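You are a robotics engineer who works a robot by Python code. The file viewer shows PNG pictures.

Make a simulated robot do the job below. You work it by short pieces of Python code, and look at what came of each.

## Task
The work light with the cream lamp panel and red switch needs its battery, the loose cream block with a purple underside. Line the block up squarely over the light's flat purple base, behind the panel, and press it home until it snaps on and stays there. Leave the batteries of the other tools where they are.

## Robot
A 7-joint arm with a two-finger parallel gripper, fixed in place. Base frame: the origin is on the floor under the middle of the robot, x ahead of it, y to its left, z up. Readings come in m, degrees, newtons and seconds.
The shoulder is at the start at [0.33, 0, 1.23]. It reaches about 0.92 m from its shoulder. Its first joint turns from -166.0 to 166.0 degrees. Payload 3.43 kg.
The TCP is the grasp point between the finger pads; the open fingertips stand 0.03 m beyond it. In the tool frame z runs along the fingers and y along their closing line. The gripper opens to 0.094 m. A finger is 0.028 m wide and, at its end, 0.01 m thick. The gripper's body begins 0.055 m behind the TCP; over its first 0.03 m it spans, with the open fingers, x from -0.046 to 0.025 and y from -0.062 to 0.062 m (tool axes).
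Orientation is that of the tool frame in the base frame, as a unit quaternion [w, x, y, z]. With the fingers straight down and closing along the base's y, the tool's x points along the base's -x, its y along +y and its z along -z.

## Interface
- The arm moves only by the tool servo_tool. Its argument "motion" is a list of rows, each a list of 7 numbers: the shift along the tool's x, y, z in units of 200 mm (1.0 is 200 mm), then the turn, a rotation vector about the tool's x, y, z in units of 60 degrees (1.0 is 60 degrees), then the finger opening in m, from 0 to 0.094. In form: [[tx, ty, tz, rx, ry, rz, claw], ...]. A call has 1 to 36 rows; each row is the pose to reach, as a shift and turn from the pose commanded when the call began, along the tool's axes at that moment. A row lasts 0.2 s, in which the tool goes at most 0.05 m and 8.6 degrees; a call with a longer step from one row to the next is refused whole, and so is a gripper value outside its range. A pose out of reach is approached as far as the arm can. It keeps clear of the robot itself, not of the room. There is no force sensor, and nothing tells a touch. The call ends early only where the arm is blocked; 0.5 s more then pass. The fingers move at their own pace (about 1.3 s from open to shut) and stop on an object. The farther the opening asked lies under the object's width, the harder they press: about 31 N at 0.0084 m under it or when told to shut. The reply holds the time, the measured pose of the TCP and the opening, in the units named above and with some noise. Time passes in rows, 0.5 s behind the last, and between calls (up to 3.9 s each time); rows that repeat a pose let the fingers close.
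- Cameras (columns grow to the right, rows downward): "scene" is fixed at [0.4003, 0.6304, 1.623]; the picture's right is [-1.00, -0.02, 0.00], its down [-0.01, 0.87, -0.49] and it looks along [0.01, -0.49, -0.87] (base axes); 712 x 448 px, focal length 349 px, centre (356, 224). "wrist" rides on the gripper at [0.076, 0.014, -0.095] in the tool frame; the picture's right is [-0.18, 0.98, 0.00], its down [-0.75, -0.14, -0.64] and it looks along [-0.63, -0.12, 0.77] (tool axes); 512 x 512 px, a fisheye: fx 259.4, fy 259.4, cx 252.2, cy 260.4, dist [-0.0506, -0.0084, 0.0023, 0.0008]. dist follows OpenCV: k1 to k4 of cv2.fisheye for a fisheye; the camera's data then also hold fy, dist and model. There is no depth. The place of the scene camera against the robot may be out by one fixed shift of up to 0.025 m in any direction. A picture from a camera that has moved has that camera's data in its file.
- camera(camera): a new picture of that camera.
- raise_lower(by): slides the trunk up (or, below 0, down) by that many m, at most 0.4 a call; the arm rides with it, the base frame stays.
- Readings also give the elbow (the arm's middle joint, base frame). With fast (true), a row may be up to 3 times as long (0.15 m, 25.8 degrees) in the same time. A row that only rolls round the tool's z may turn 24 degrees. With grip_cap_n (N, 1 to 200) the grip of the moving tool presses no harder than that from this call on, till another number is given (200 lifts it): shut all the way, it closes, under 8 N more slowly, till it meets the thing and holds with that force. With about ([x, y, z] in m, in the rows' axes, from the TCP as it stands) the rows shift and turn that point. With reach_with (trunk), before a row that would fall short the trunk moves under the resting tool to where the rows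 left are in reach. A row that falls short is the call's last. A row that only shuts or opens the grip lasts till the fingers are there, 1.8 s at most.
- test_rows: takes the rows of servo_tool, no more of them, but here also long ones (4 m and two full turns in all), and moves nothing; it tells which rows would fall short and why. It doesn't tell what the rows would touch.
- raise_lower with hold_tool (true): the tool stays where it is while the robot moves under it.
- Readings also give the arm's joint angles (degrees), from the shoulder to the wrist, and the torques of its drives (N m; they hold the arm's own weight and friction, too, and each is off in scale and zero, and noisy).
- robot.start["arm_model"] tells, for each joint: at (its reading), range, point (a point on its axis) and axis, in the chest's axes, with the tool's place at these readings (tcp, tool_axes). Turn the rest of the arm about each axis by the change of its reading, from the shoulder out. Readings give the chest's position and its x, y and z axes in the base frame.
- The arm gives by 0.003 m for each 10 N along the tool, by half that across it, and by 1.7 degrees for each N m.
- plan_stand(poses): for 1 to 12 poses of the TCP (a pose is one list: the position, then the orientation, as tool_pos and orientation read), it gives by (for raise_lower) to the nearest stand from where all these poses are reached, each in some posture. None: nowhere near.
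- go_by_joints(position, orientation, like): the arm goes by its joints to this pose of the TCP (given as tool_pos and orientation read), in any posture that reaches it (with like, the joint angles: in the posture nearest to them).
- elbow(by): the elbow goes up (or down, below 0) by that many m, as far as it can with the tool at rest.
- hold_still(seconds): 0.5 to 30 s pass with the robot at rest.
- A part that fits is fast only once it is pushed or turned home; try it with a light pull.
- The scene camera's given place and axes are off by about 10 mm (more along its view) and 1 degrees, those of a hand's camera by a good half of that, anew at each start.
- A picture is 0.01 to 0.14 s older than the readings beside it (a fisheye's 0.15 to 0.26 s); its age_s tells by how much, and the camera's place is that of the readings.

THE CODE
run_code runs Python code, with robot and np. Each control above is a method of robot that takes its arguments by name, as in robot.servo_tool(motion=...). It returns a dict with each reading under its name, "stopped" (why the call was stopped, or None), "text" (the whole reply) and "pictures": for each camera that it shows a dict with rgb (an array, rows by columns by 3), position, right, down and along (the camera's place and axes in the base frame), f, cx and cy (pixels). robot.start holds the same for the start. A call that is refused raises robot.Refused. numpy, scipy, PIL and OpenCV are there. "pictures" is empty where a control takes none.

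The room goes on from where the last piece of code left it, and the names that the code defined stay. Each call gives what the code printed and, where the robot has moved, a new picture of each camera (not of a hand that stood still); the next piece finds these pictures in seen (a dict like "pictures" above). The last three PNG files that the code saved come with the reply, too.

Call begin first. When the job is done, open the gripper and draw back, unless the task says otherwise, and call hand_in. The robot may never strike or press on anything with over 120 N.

Request:
begin()

```text
The code runs in /workdir/runs/start0.
clock: 0.0
tool_pos: [0.6468, 0.0994, 1.188]
orientation: [0.0, -0.001, 1.0, 0.001]
grip_width: 0.0939
joint angles: [41.4, 97.9, -67.8, 118.5, -71.9, 105.2, -99.0]
joint torques: [-1.18, 15.19, 7.92, -2.55, 0.74, -0.19, -0.32]
elbow: [0.6263, -0.2146, 1.295]
trunk travel left (down, up): [-0.425, 0.185]
chest position: [0.3303, 0.0002, 1.2295]
chest axes: [[1.0, 0.0002, -0.0002], [-0.0002, 1.0, 0.0], [0.0002, 0.0, 1.0]]
at 0 s; pictures: scene, wrist
```

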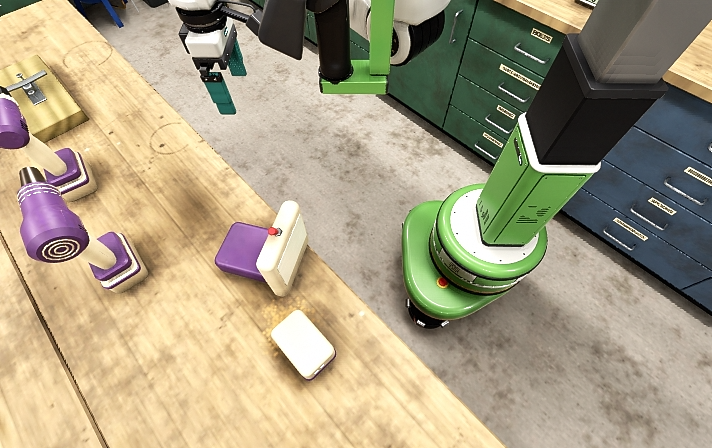

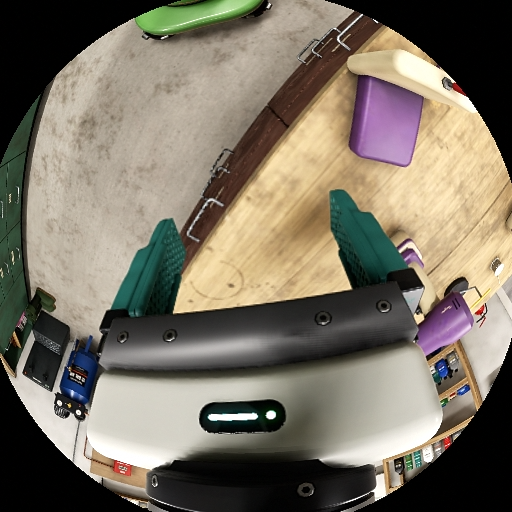

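```python
import numpy as np, cv2
from PIL import Image
s=robot.start
for k,v in s.items():
    if k!='pictures': print(k, v)
for c,p in s['pictures'].items():
    print(c,{k:v for k,v in p.items() if k!='rgb'})
im=Image.fromarray(s['pictures']['scene']['rgb'])
im.crop((190,180,370,400)).resize((900,1100),Image.LANCZOS).save('a.png')
im.crop((0,80,200,320)).resize((900,1080),Image.LANCZOS).save('b.png')
Image.fromarray(s['pictures']['wrist']['rgb']).resize((1024,1024),Image.LANCZOS).save('c.png')
```

```text
stopped None
text clock: 0.0
tool_pos: [0.6468, 0.0994, 1.188]
orientation: [0.0, -0.001, 1.0, 0.001]
grip_width: 0.0939
joint angles: [41.4, 97.9, -67.8, 118.5, -71.9, 105.2, -99.0]
joint torques: [-1.18, 15.19, 7.92, -2.55, 0.74, -0.19, -0.32]
elbow: [0.6263, -0.2146, 1.295]
trunk travel left (down, up): [-0.425, 0.185]
chest position: [0.3303, 0.0002, 1.2295]
chest axes: [[1.0, 0.0002, -0.0002], [-0.0002, 1.0, 0.0], [0.0002, 0.0, 1.0]]
clock 0.0
tool_pos [0.6468, 0.0994, 1.188]
orientation [0.0, -0.001, 1.0, 0.001]
grip_width 0.0939
joint angles [41.4, 97.9, -67.8, 118.5, -71.9, 105.2, -99.0]
joint torques [-1.18, 15.19, 7.92, -2.55, 0.74, -0.19, -0.32]
elbow [0.6263, -0.2146, 1.295]
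trunk travel left (down, up) [-0.425, 0.185]
chest position [0.3303, 0.0002, 1.2295]
chest axes [[1.0, 0.0002, -0.0002], [-0.0002, 1.0, 0.0], [0.0002, 0.0, 1.0]]
arm_model {'at': [41.42, 97.95, -67.81, 118.48, -71.9, 105.21, -98.98], 'range': [[-164.0, 164.0], [-66.0, 124.0], [-147.0, 147.0], [2.0, 147.0], [-164.0, 164.0], [-115.0, 115.0], [-172.0, 172.0]], 'point': [[-0.0003, 0.0, 0.1003], [-0.0002, 0.0, 0.0003], [0.0824, -0.0729, 0.0157], [0.2968, -0.2158, 0.0657], [0.3473, -0.124, 0.1046], [0.317, 0.0993, 0.1634], [0.317, 0.0993, 0.0934]], 'axis': [[0.0002, 0.0, -1.0], [-0.6616, -0.7498, -0.0001], [0.7426, -0.6553, 0.1384], [-0.346, -0.1985, 0.917], [0.1499, 0.9531, 0.2629], [-0.9878, 0.1554, -0.0003], [0.0003, 0.0005, -1.0]], 'slides': [False, False, False, False, False, False, False], 'tcp': [0.3171, 0.0994, -0.0416], 'tool_axes': [[-1.0, -0.0007, -0.0003], [-0.0007, 1.0, 0.0005], [0.0003, 0.0005, -1.0]]}
scene {'position': array([0.4003, 0.6304, 1.623 ]), 'right': array([-0.9999, -0.0154,  0.    ]), 'down': array([-0.0134,  0.8722, -0.4889]), 'along': array([ 0.0075, -0.4889, -0.8723]), 'f': 348.9, 'cx': 356.0, 'cy': 224.0, 'age_s': 0.079}
wrist {'position': array([0.5715, 0.1142, 1.2826]), 'right': array([1.833e-01, 9.831e-01, 5.000e-04]), 'down': array([ 0.7538, -0.1409,  0.6419]), 'along': array([ 0.6311, -0.1173, -0.7668]), 'f': 259.4, 'cx': 252.2, 'cy': 260.4, 'fy': 259.4, 'dist': array([-0.0506, -0.0084,  0.0023,  0.0008]), 'model': 'fisheye', 'age_s': 0.161}
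at 0 s; pictures: a.png, b.png, c.png
```

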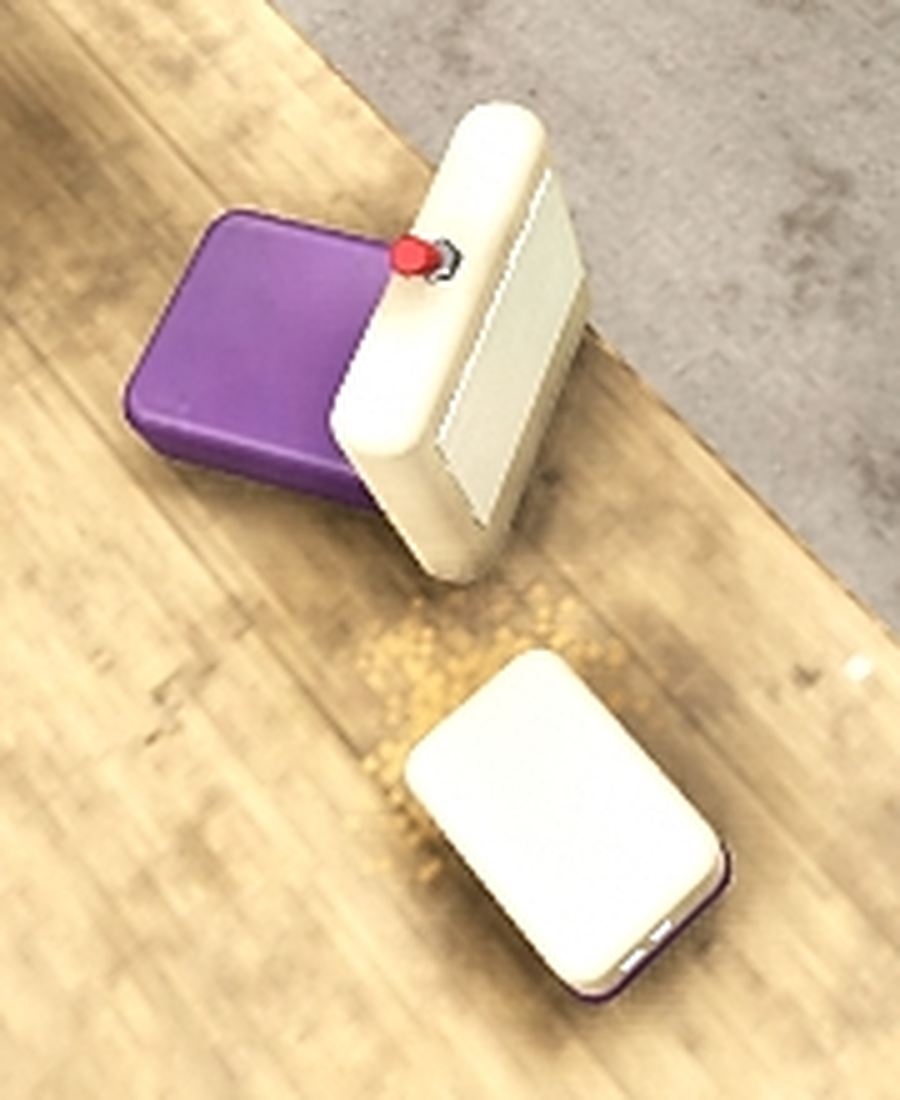

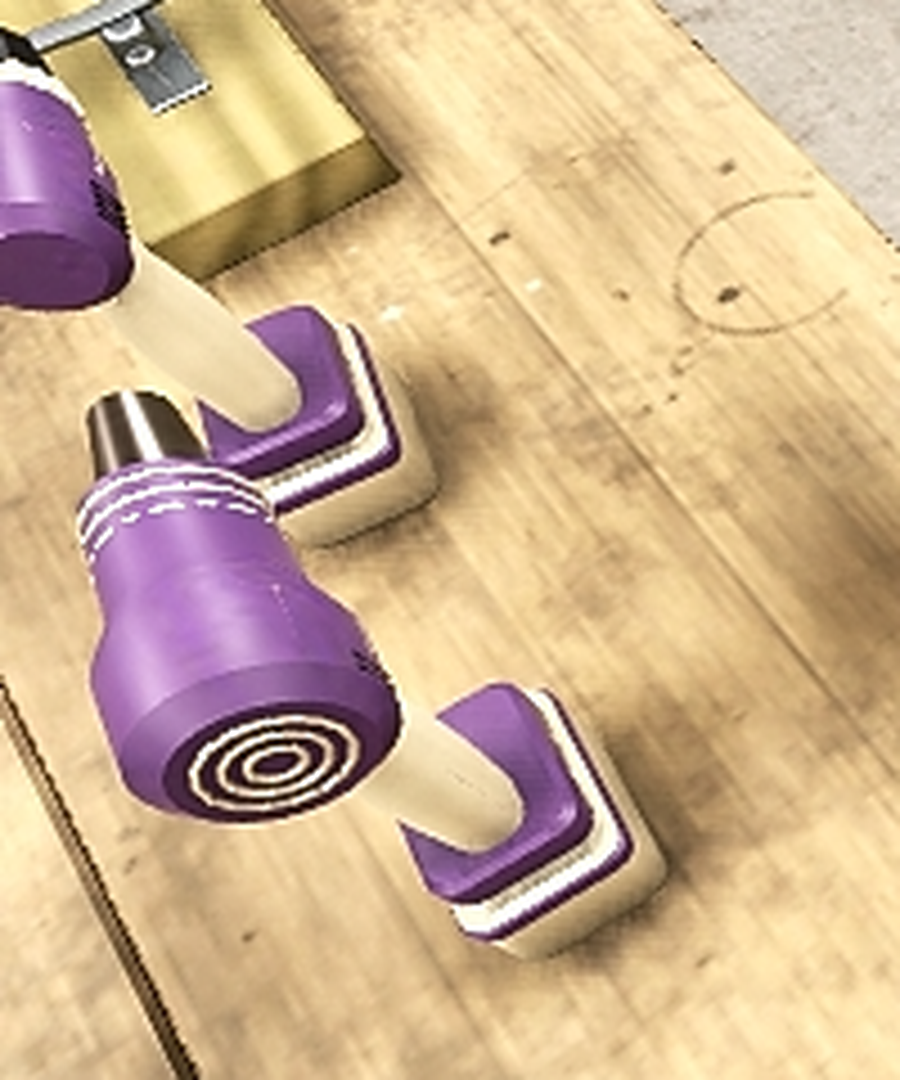

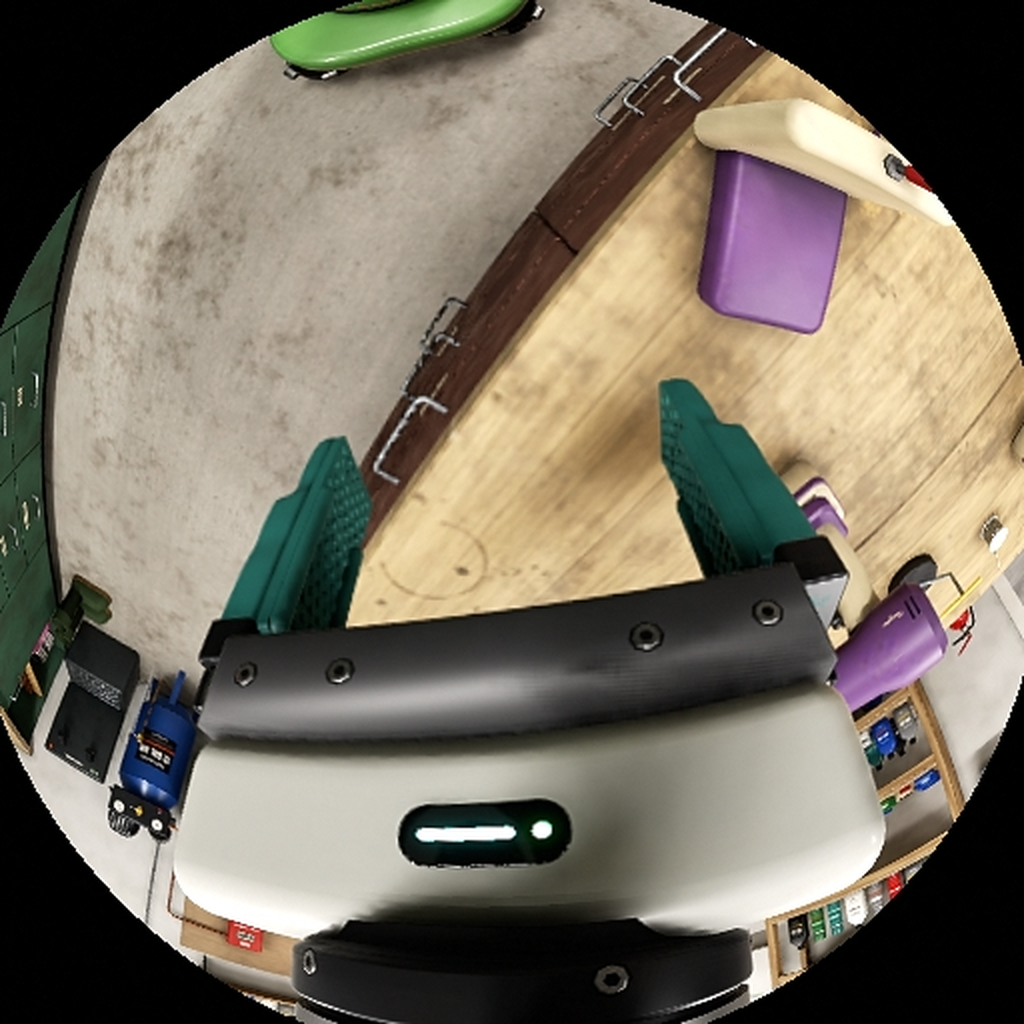

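```python
from scipy.spatial.transform import Rotation as Rot
from scipy.optimize import least_squares
def camR(p): return np.array([p['right'],p['down'],p['along']],float).T
def ray(p,u,v):
    if p.get('model')=='fisheye':
        x=(u-p['cx'])/p['f']; y=(v-p['cy'])/p['fy']; td=np.hypot(x,y); k=p['dist']; t=td
        for _ in range(20):
            t2=t*t; fv=t*(1+k[0]*t2+k[1]*t2**2+k[2]*t2**3+k[3]*t2**4)-td
            t-=fv/(1+3*k[0]*t2+5*k[1]*t2**2+7*k[2]*t2**3+9*k[3]*t2**4)
        d=np.array([np.sin(t)*x/td,np.sin(t)*y/td,np.cos(t)])
    else:
        d=np.array([(u-p['cx'])/p['f'],(v-p['cy'])/p['f'],1]); d/=np.linalg.norm(d)
    d=camR(p)@d
    return np.array(p['position'],float),d/np.linalg.norm(d)
def proj(p,P):
    P=np.atleast_2d(P); q=(P-np.array(p['position']))@camR(p)
    if p.get('model')=='fisheye':
        r=np.hypot(q[:,0],q[:,1]); t=np.arctan2(r,q[:,2]); k=p['dist']; t2=t*t
        td=t*(1+k[0]*t2+k[1]*t2**2+k[2]*t2**3+k[3]*t2**4)
        return np.c_[p['cx']+p['f']*td*q[:,0]/r,p['cy']+p['fy']*td*q[:,1]/r]
    return np.c_[p['cx']+p['f']*q[:,0]/q[:,2],p['cy']+p['f']*q[:,1]/q[:,2]]
def tri(rays):
    A=np.zeros((3,3));b=np.zeros(3)
    for o,d in rays:
        M=np.eye(3)-np.outer(d,d);A+=M;b+=M@o
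    P=np.linalg.solve(A,b)
    return P,[round(float(np.linalg.norm(np.cross(P-o,d))),4) for o,d in rays]
def onz(p,u,v,z):
    o,d=ray(p,u,v); return o+d*(z-o[2])/d[2]
np.set_printoptions(precision=4,suppress=True)
S0=s['pictures']['scene'];W0=s['pictures']['wrist']
print(tri([ray(S0,190+228/5,180+215/5),ray(W0,720/2,310/2)]))
print(tri([ray(S0,190+130/5,180+410/5),ray(W0,818/2,330/2)]))
print('switch',tri([ray(S0,190+445/5,180+260/5),ray(W0,895/2,167/2)]))
print('ring',tri([ray(S0,760/4.5,80+262/4.5),ray(W0,432/2,560/2)]))
print('knot',tri([ray(S0,728/4.5,80+294/4.5),ray(W0,463/2,571/2)]))
```

```text
(array([0.6827, 0.2484, 0.9399]), [0.0055, 0.0055])
(array([0.7063, 0.3416, 0.9344]), [0.0028, 0.0028])
switch (array([0.5547, 0.3277, 1.0471]), [0.0059, 0.0059])
ring (array([ 0.9142, -0.0236,  0.9138]), [0.0017, 0.0017])
knot (array([0.9227, 0.0074, 0.9227]), [0.001, 0.001])
at 0 s; pictures: none, as the robot has not moved
```

```python
def q2R(q): return Rot.from_quat([q[1],q[2],q[3],q[0]]).as_matrix()
def R2q(R):
    q=Rot.from_matrix(R).as_quat(); return [float(q[3]),float(q[0]),float(q[1]),float(q[2])]
cmd={'p':np.array(s['tool_pos']),'R':q2R([0,0,1,0]),'g':0.094}
last=s
def Rdown(yaw,tilt=0,roll=0):
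    # yaw about base z from the default down pose; tilt about tool y; roll about tool x
    return Rot.from_euler('z',yaw,degrees=True).as_matrix()@q2R([0,0,1,0])@Rot.from_euler('y',tilt,degrees=True).as_matrix()@Rot.from_euler('x',roll,degrees=True).as_matrix()
def rows_to(p,R,g=None,step=0.03,astep=6,hold=0):
    g=cmd['g'] if g is None else g
    d=cmd['R'].T@(np.array(p)-cmd['p']); rv=Rot.from_matrix(cmd['R'].T@R).as_rotvec(degrees=True)
    n=int(max(1,np.ceil(np.linalg.norm(d)/step),np.ceil(np.linalg.norm(rv)/astep)))
    rows=[[*(d*i/n/0.2),*(rv*i/n/60),g] for i in range(1,n+1)]
    rows+= [rows[-1]]*hold
    return [[float(x) for x in r] for r in rows]
def report(r):
    Rm=q2R(r['orientation'])
    print('t',r['clock'],'pos',r['tool_pos'],'dpos(mm)',((np.array(r['tool_pos'])-cmd['p'])*1000).round(1),'drot',Rot.from_matrix(Rm@cmd['R'].T).as_rotvec(degrees=True).round(2),'grip',r['grip_width'],'stopped',r['stopped'])
    print('   q',r['joint angles'],'tau',r['joint torques'],'elbow',r['elbow'])
def move(p=None,R=None,g=None,step=0.03,astep=6,hold=1,quiet=False,**kw):
    global last
    p=cmd['p'] if p is None else np.array(p,float); R=cmd['R'] if R is None else R
    rows=rows_to(p,R,g,step,astep,hold)
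    assert len(rows)<=36,len(rows)
    r=robot.servo_tool(motion=rows,**kw); last=r
    cmd['p']=p.copy();cmd['R']=R.copy()
    if g is not None: cmd['g']=g
    if not quiet or r['stopped']: report(r)
    if r['stopped']: print(r['text'])
    return r
def test(p,R):
    r=robot.test_rows(motion=rows_to(p,R)); print(r['text'])
views={}
def snap(name,cam='wrist'):
    r=robot.camera(camera=cam); p=r['pictures'][cam]; p=dict(p); p['tool_pos']=r.get('tool_pos',last['tool_pos']); p['orientation']=r.get('orientation',last['orientation']); views[name]=p; return p
def crop(p,box,k,fn):
    Image.fromarray(p['rgb']).crop(box).resize(((box[2]-box[0])*k,(box[3]-box[1])*k),Image.BICUBIC).save(fn)
for uv in [(540,645),(400,770),(590,1000),(735,860)]:
    print(onz(S0,190+uv[0]/5,180+uv[1]/5,0.95))
test([0.66,0.33,1.2],Rdown(0))
test([0.56,0.45,1.2],Rdown(0))
```

```text
[0.516  0.4445 0.95  ]
[0.564  0.4926 0.95  ]
[0.4861 0.5707 0.95  ]
[0.4368 0.5228 0.95  ]
every row is in reach
every row is in reach
at 0 s; pictures: scene, wrist
```

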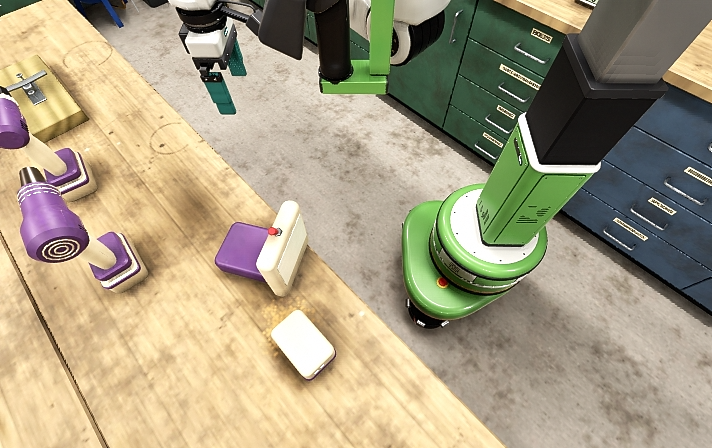

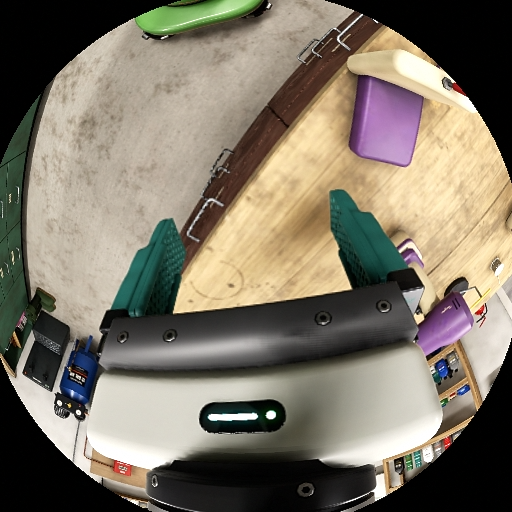

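```python
print('drill1 foot',onz(S0,120,262,0.96),'head',onz(S0,55,232,1.13),'drill2',onz(S0,72,172,0.96))
views['W0']=W0; views['S0']=S0
move([0.66,0.28,1.2],Rdown(0)); p=snap('v1'); crop(p,(0,0,512,512),2,'a.png')
move([0.54,0.46,1.2],Rdown(-45)); p=snap('v2'); crop(p,(0,0,512,512),2,'b.png')
print({k:v for k,v in p.items() if k!='rgb'})
```

```text
drill1 foot [0.8891 0.3557 0.96  ] head [0.8857 0.3762 1.13  ] drill2 [1.0832 0.1275 0.96  ]
t 2.0 pos [0.6593, 0.2811, 1.1993] dpos(mm) [-0.7  1.1 -0.7] drot [0. 0. 0.] grip 0.0939 stopped None
   q [13.6, 108.5, -80.1, 99.0, -70.0, 96.5, -91.9] tau [-0.59, 16.7, 9.08, -2.85, 0.75, -0.43, -0.26] elbow [0.6811, -0.0435, 1.3549]
t 4.3 pos [0.5395, 0.4599, 1.2005] dpos(mm) [-0.5 -0.1  0.5] drot [-0.11  0.04 -0.03] grip 0.0939 stopped None
   q [-19.0, 112.6, -89.6, 83.1, -67.5, 93.0, -32.3] tau [-0.97, 18.38, 8.54, -3.48, 0.75, -0.32, -0.34] elbow [0.6407, 0.145, 1.371]
{'position': array([0.4962, 0.5246, 1.2937]), 'right': array([ 0.8256,  0.5642, -0.0021]), 'down': array([ 0.4339, -0.6325,  0.6416]), 'along': array([ 0.3607, -0.5306, -0.7671]), 'f': 259.4, 'cx': 252.2, 'cy': 260.4, 'fy': 259.4, 'dist': array([-0.0506, -0.0084,  0.0023,  0.0008]), 'model': 'fisheye', 'age_s': 0.158, 'tool_pos': [0.5395, 0.4599, 1.2005], 'orientation': [0.0, 0.383, 0.924, -0.001]}
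at 4 s; pictures: scene, wrist, a.png, b.png
```

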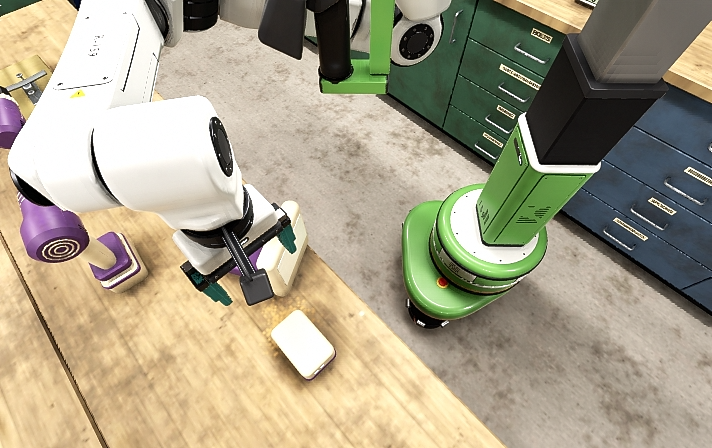

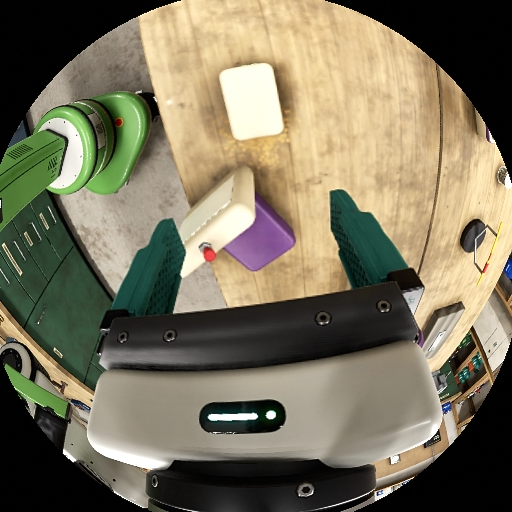

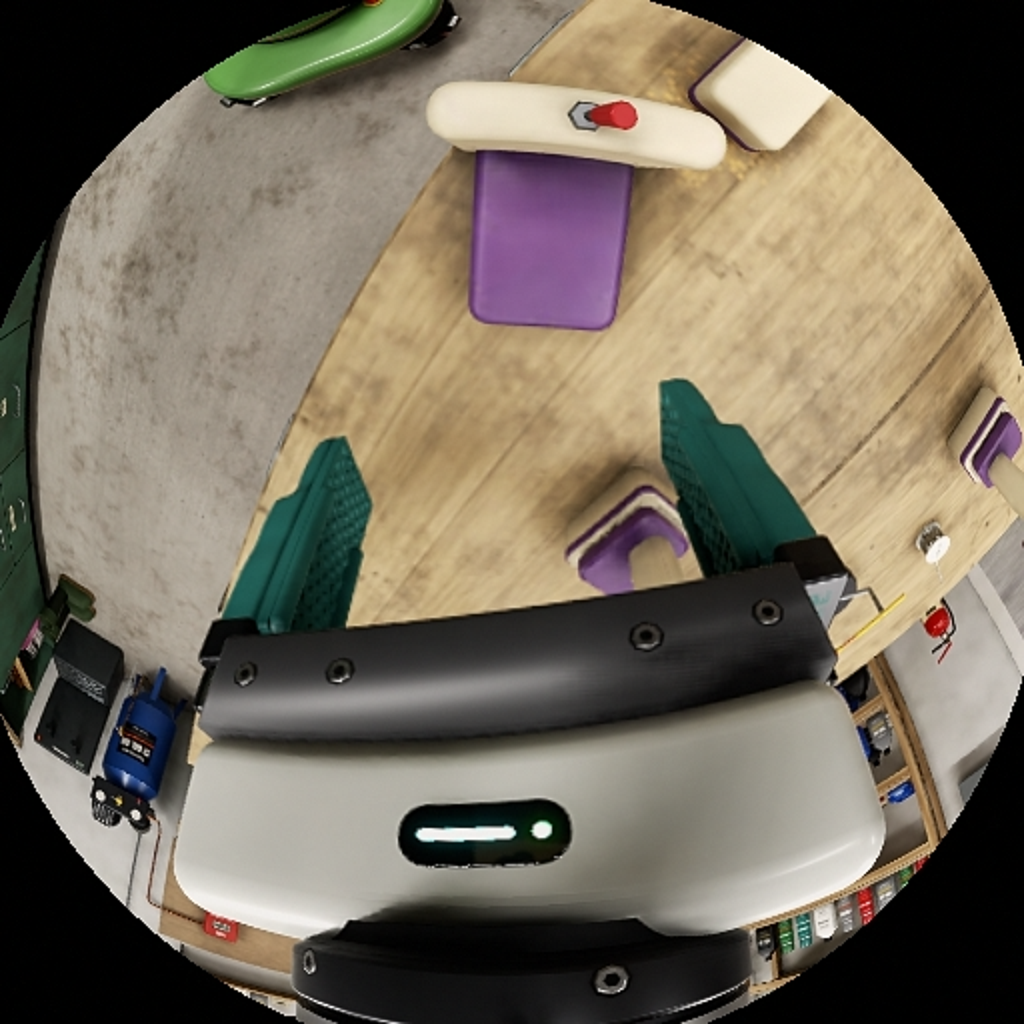

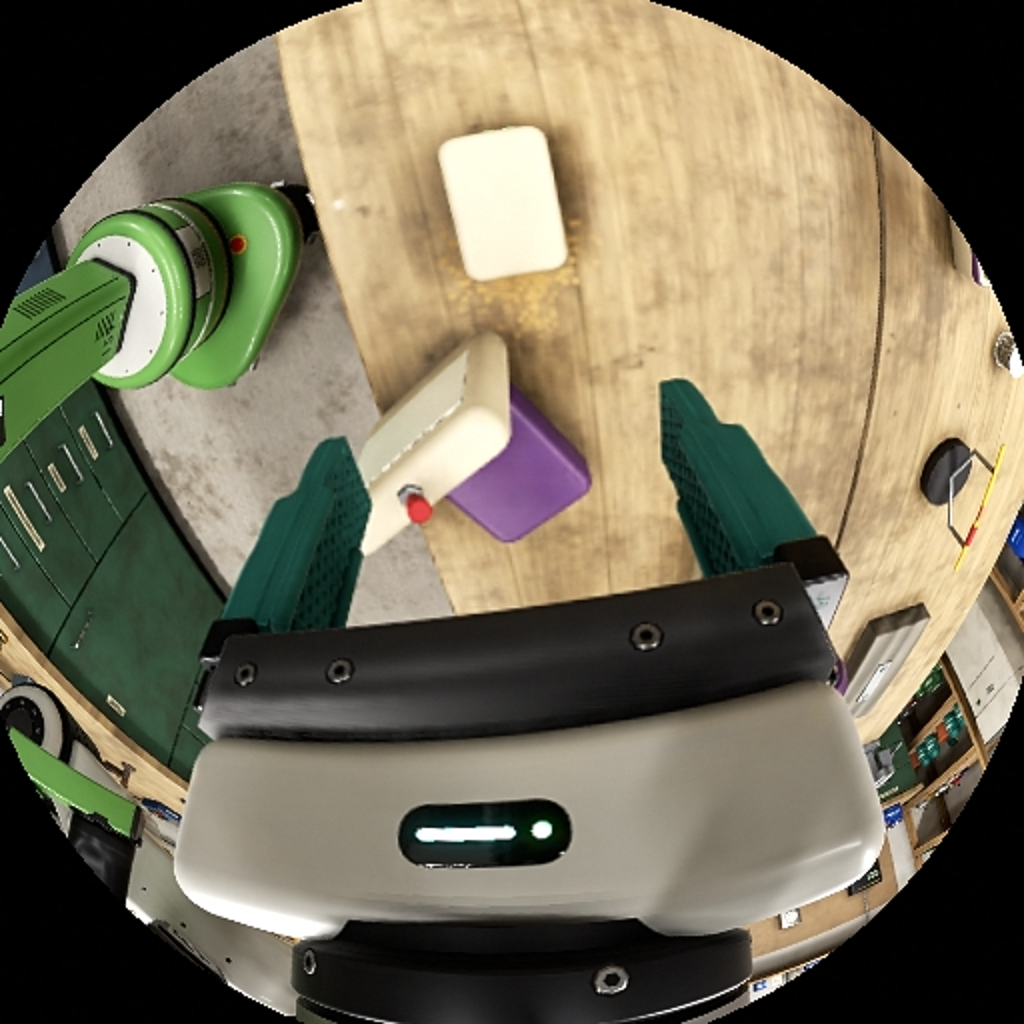

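```python
move([0.50,0.45,1.17],Rdown(-100)); p=snap('v3'); crop(p,(0,0,512,512),2,'a.png')
move([0.57,0.38,1.18],Rdown(-150)); p=snap('v4'); crop(p,(0,0,512,512),2,'b.png')
move([0.64,0.30,1.17],Rdown(-194)); p=snap('v5'); crop(p,(0,0,512,512),2,'c.png')
```

```text
t 6.6 pos [0.4996, 0.4481, 1.1703] dpos(mm) [-0.4 -1.9  0.3] drot [0.   0.   0.02] grip 0.0939 stopped None
   q [-19.5, 111.2, -89.8, 91.1, -68.9, 89.8, 30.7] tau [-1.08, 17.68, 8.68, -3.46, 0.76, -0.12, -0.35] elbow [0.641, 0.1522, 1.3639]
t 8.8 pos [0.5697, 0.3786, 1.1809] dpos(mm) [-0.3 -1.4  0.9] drot [ 0.11  0.03 -0.09] grip 0.0939 stopped None
   q [-4.7, 109.9, -84.9, 97.1, -69.5, 92.3, 73.3] tau [-1.52, 17.31, 8.41, -1.92, 0.91, -0.38, -0.28] elbow [0.6708, 0.0684, 1.3585]
t 10.8 pos [0.641, 0.3012, 1.1689] dpos(mm) [ 1.   1.2 -1.1] drot [0.   0.   0.22] grip 0.0939 stopped None
   q [10.4, 108.8, -84.4, 101.0, -70.4, 91.7, 105.7] tau [-1.5, 16.78, 8.37, -3.43, 0.83, -0.15, -0.28] elbow [0.682, -0.0268, 1.3517]
at 11 s; pictures: scene, wrist, a.png, b.png, c.png
```

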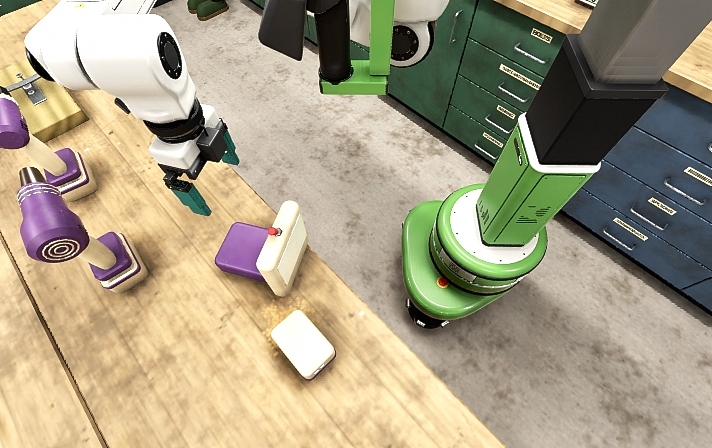

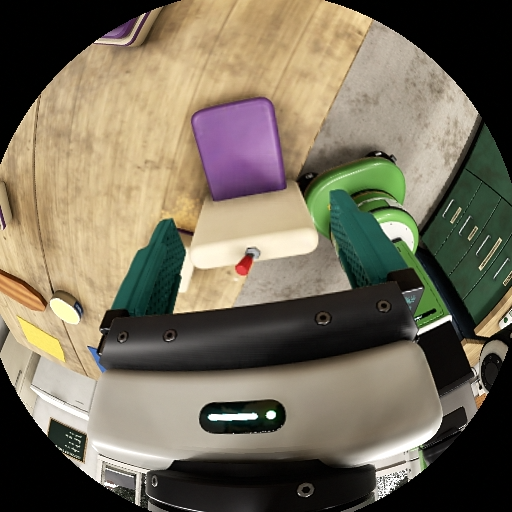

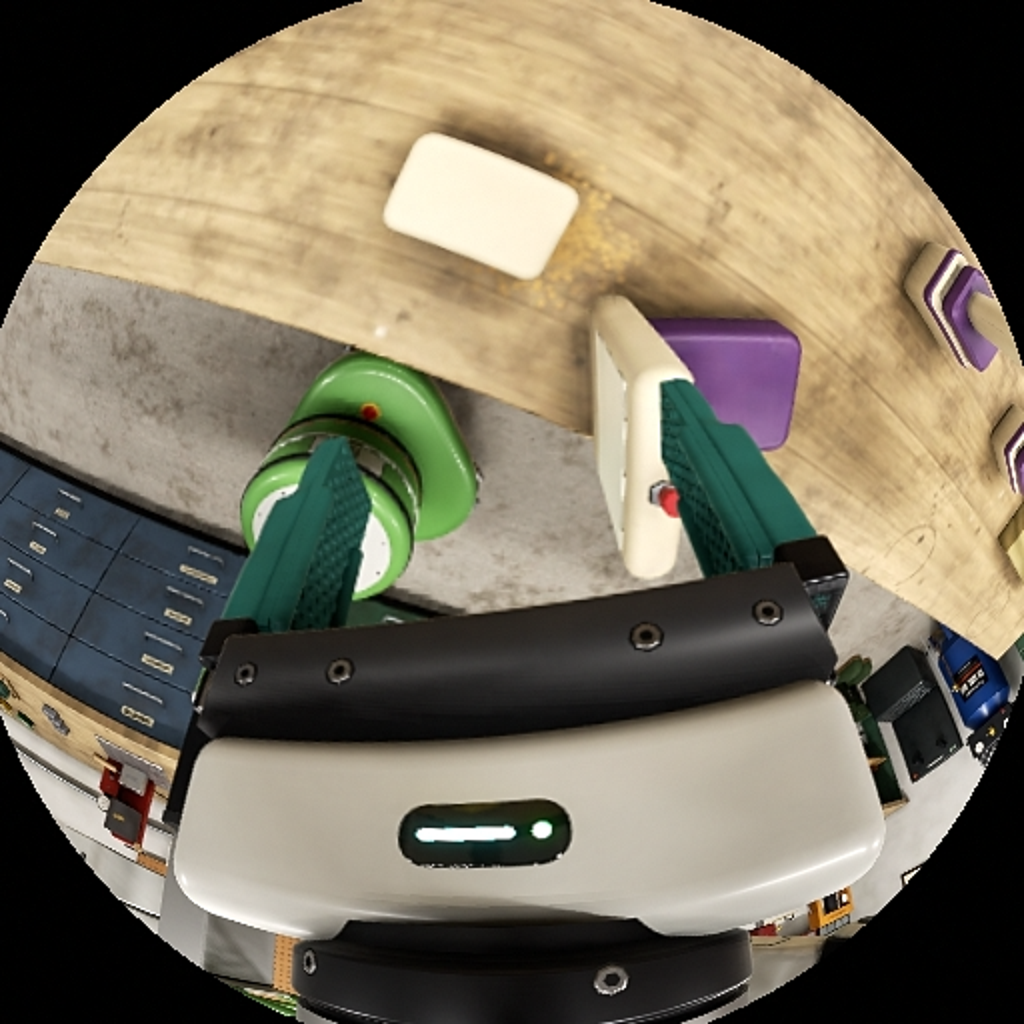

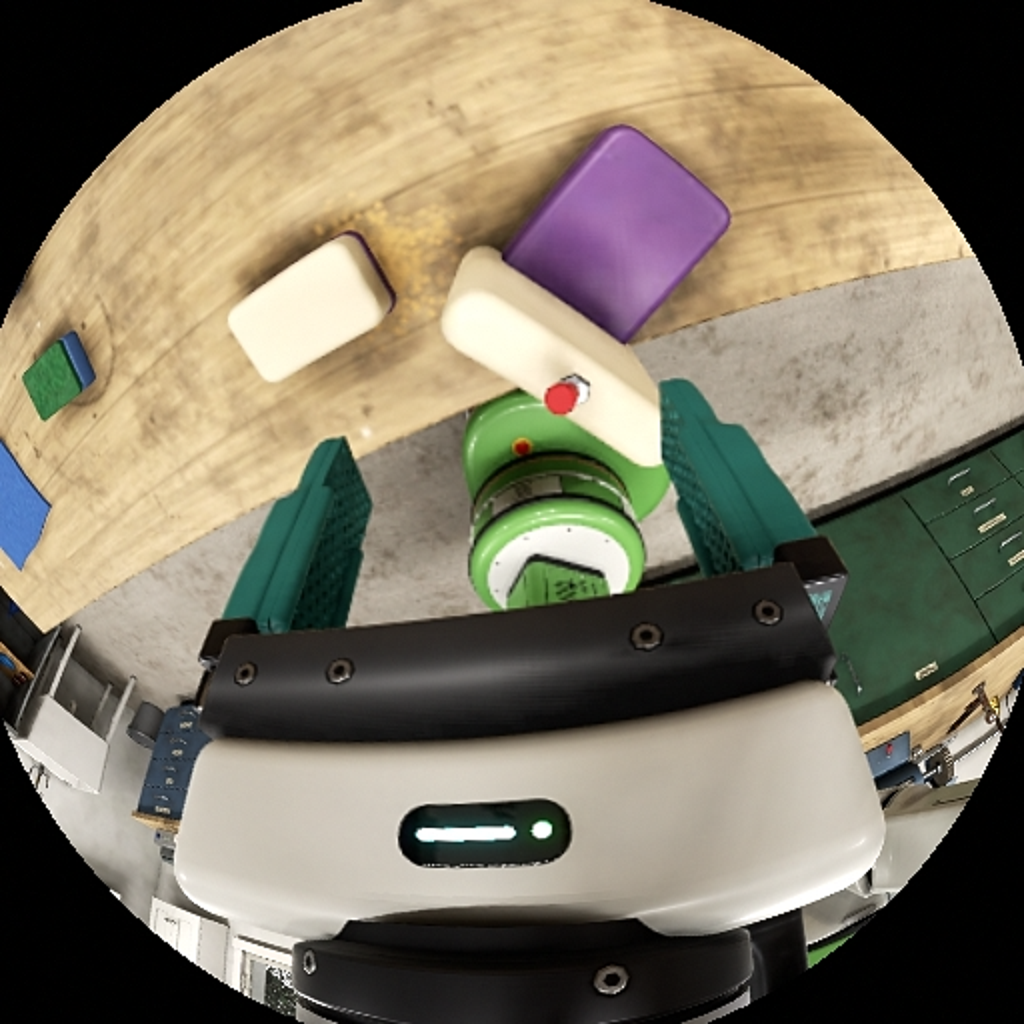

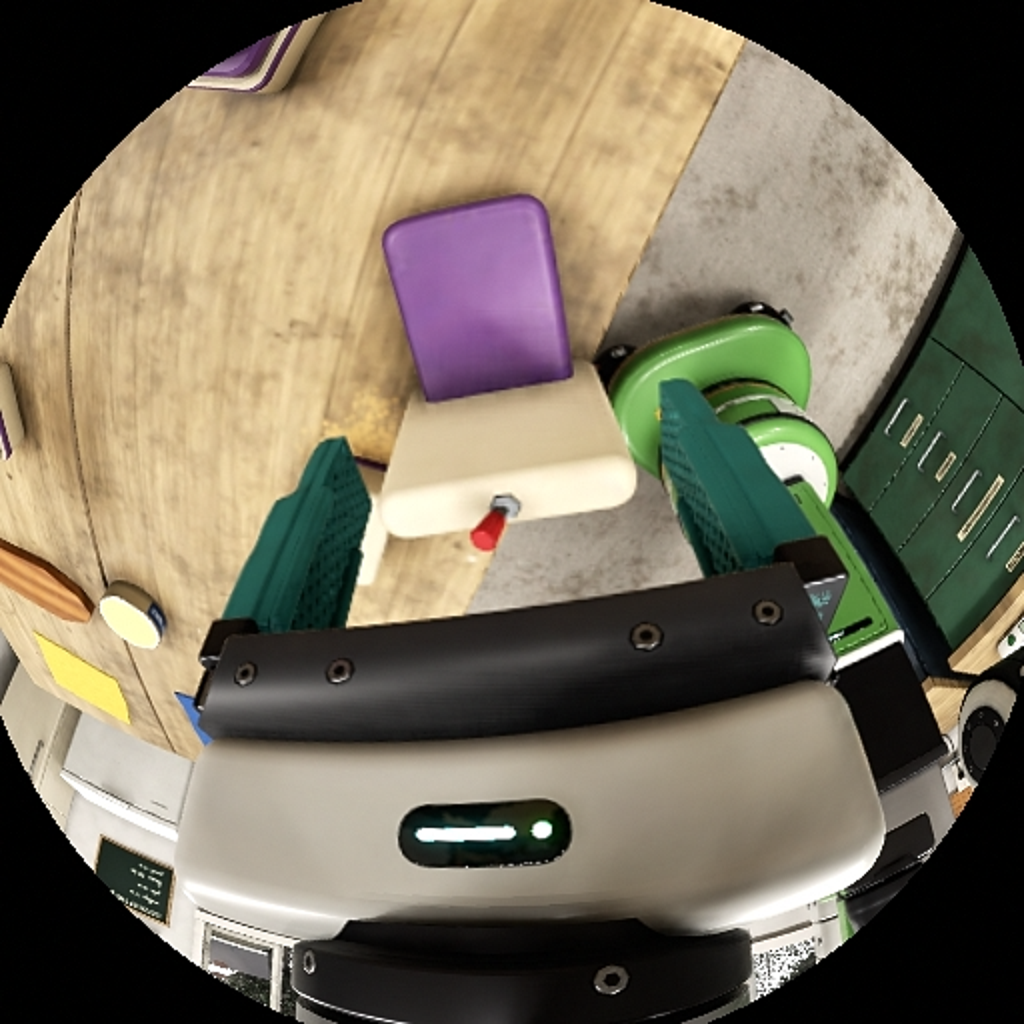

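```python
W0=dict(W0); W0['tool_pos']=s['tool_pos']; W0['orientation']=s['orientation']; views['W0']=W0
for n in ['W0','v1','v2','v3','v4','v5']:
    p=views[n]; Rt=q2R(p['orientation'])
    print(n,Rt.T@(p['position']-np.array(p['tool_pos'])),Rot.from_matrix(Rt.T@camR(p)).as_rotvec(degrees=True))
X0,X1,Y0,Y1,RES=0.30,1.0,0.05,0.80,0.001
def rect(p,z,X0=X0,X1=X1,Y0=Y0,Y1=Y1,res=RES):
    xs=np.arange(X0,X1,res); ys=np.arange(Y1,Y0,-res)
    G=np.stack(np.meshgrid(xs,ys),-1).reshape(-1,2); G=np.c_[G,np.full(len(G),z)]
    uv=proj(p,G).reshape(len(ys),len(xs),2).astype(np.float32)
    return cv2.remap(p['rgb'],uv[...,0],uv[...,1],cv2.INTER_CUBIC),uv
ims=[rect(views[n],0.91)[0] for n in ['W0','v1','v2','v3','v4','v5']]
Image.fromarray(np.vstack([np.hstack(ims[:3]),np.hstack(ims[3:])])).save('a.png')
```

```text
W0 [ 0.0753  0.0151 -0.0946] [-28.8918 -34.9913  96.0776]
v1 [ 0.0758  0.0132 -0.094 ] [-28.887  -34.8176  95.9965]
v2 [ 0.0763  0.0149 -0.0933] [-28.8802 -34.8411  96.0708]
v3 [ 0.0773  0.0139 -0.0931] [-28.8673 -34.8286  96.0317]
v4 [ 0.0762  0.0124 -0.0931] [-29.0617 -34.9306  96.1107]
v5 [ 0.0764  0.0139 -0.0951] [-29.0528 -34.9587  96.0845]
at 11 s; pictures: none, as the robot has not moved
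```

View /workdir/runs/start0/a.png

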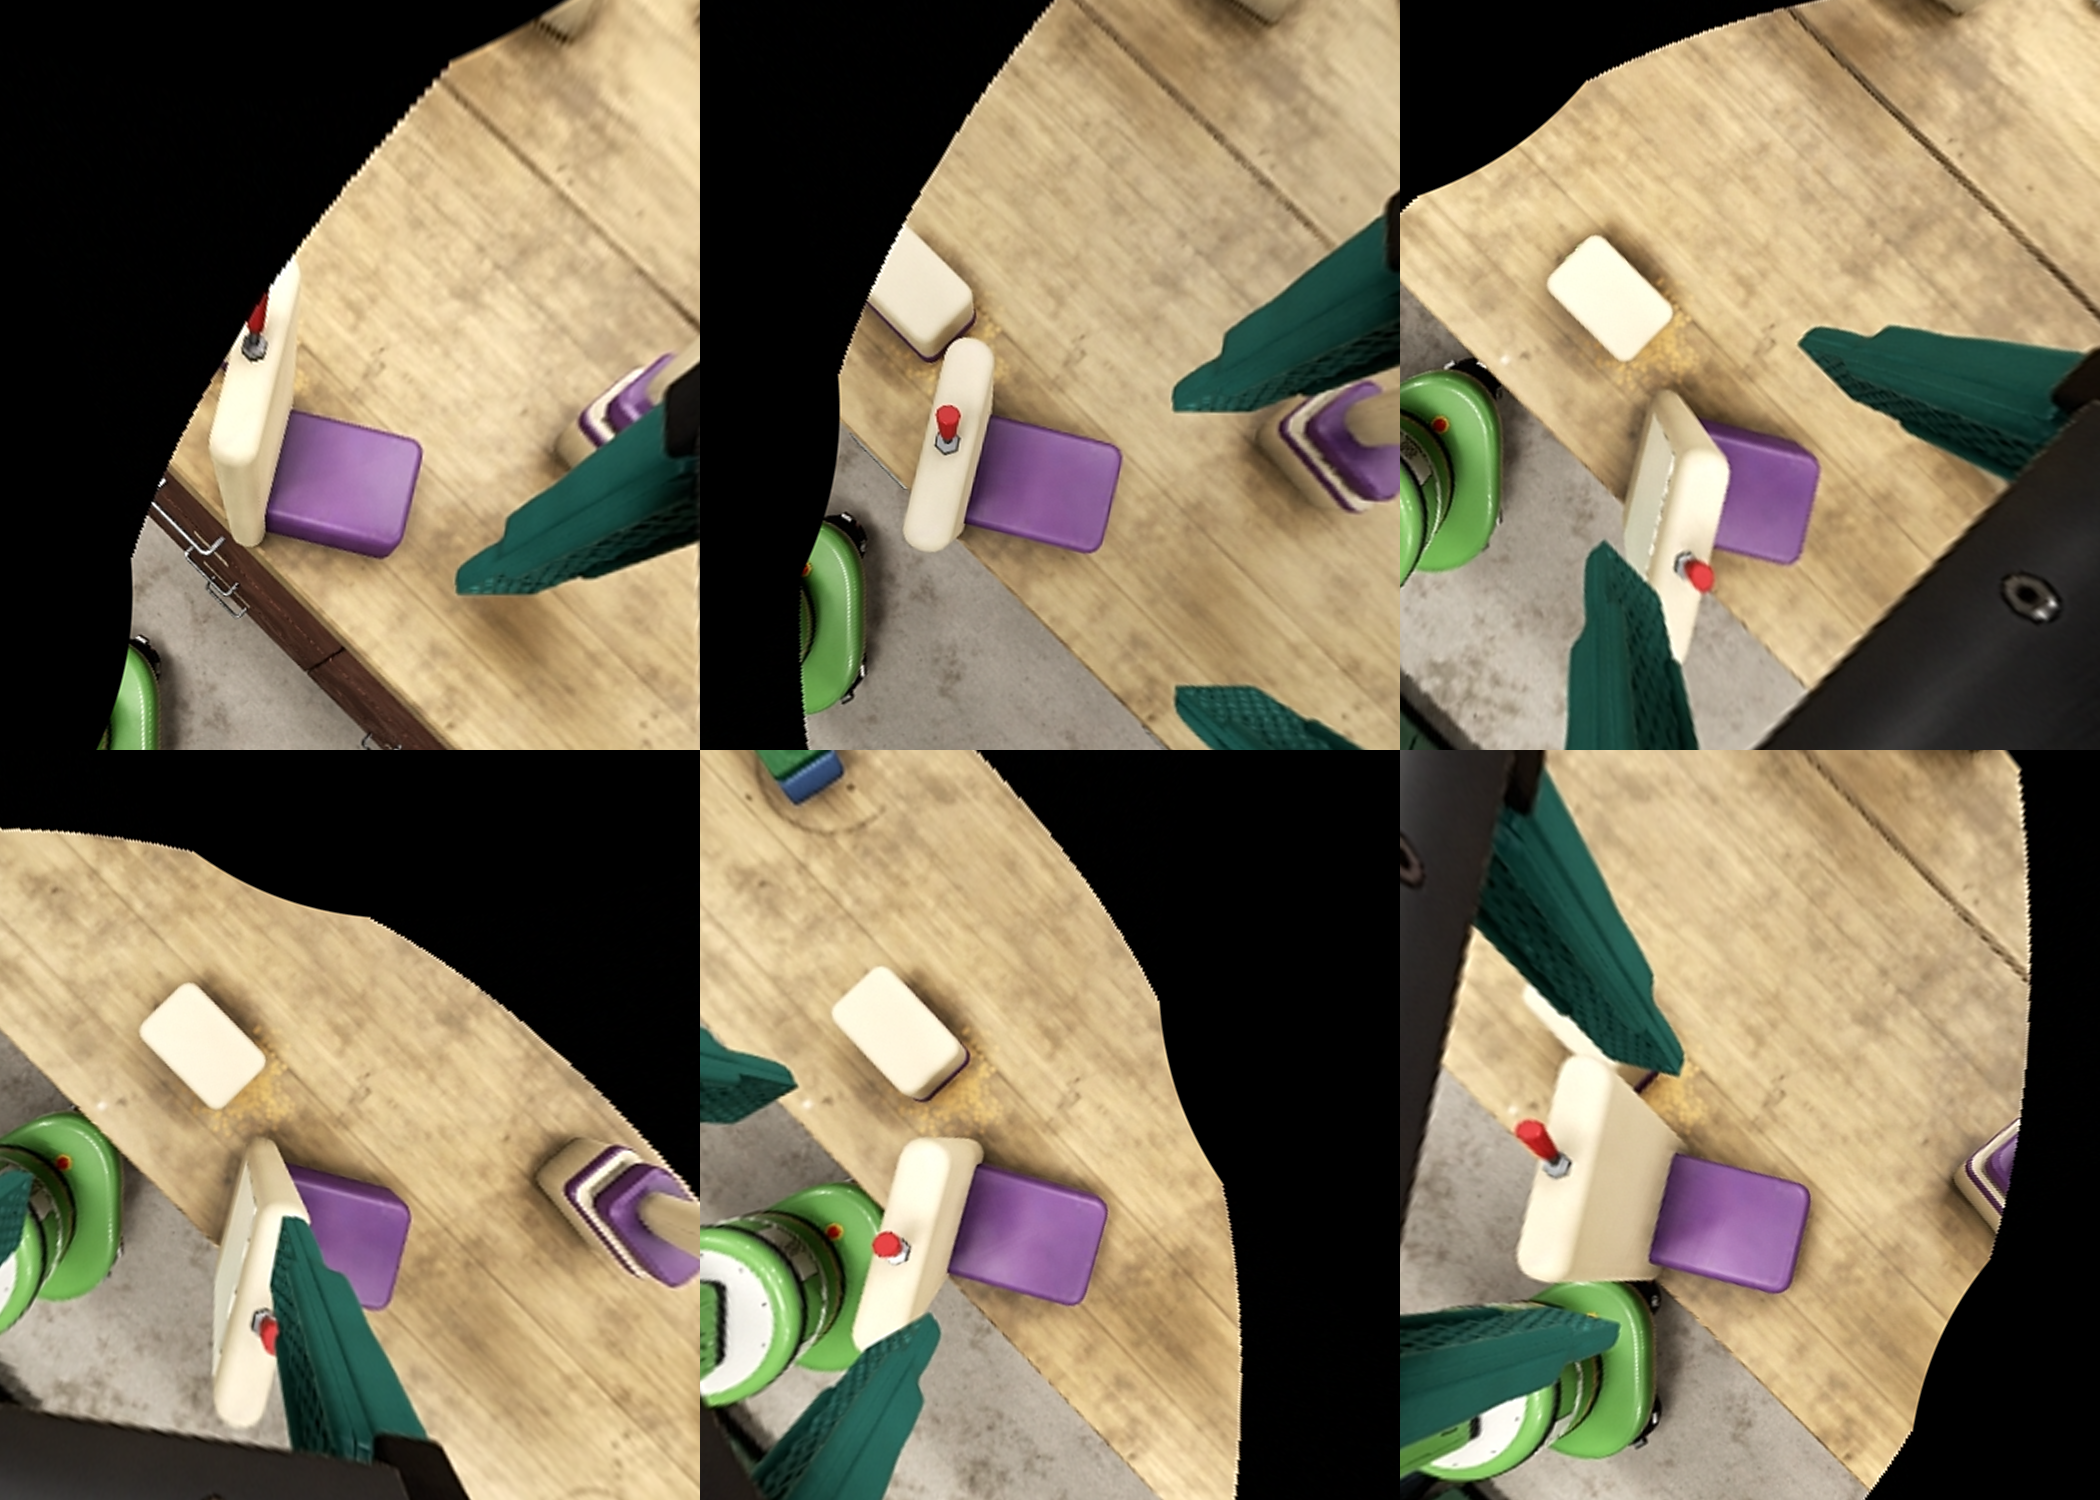

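```python
move([0.68,0.285,1.15],Rdown(-194),hold=2)
move([0.68,0.285,1.06],Rdown(-194),hold=2); p=snap('v6'); crop(p,(0,0,512,512),2,'a.png')
move([0.70,0.27,1.06],Rdown(-194,20),hold=2); p=snap('v7'); crop(p,(0,0,512,512),2,'b.png')
print(p['position'])
```

```text
t 11.8 pos [0.6797, 0.2856, 1.1487] dpos(mm) [-0.3  0.6 -1.3] drot [-0.1   0.13  0.33] grip 0.0939 stopped None
   q [13.0, 106.5, -86.5, 97.9, -73.0, 91.1, 99.3] tau [-0.49, 17.73, 8.21, -2.22, 0.69, -0.27, -0.24] elbow [0.686, -0.0432, 1.3375]
t 13.1 pos [0.6801, 0.2837, 1.0592] dpos(mm) [ 0.1 -1.3 -0.8] drot [-0.1   0.13  0.33] grip 0.0939 stopped None
   q [12.9, 100.0, -94.0, 101.5, -80.9, 84.2, 101.5] tau [-0.54, 19.11, 8.83, -0.46, 0.77, -0.19, -0.23] elbow [0.6968, -0.0431, 1.2929]
t 14.7 pos [0.7009, 0.2686, 1.0602] dpos(mm) [ 0.9 -1.4  0.2] drot [ 0.1  -0.08  0.15] grip 0.0939 stopped None
   q [10.6, 106.6, -97.1, 108.7, -95.3, 85.3, 112.3] tau [-0.58, 17.33, 8.36, -2.18, 0.45, 0.01, -0.42] elbow [0.6869, -0.0291, 1.3329]
[0.7345 0.2464 1.1756]
at 15 s; pictures: scene, wrist, a.png, b.png
```

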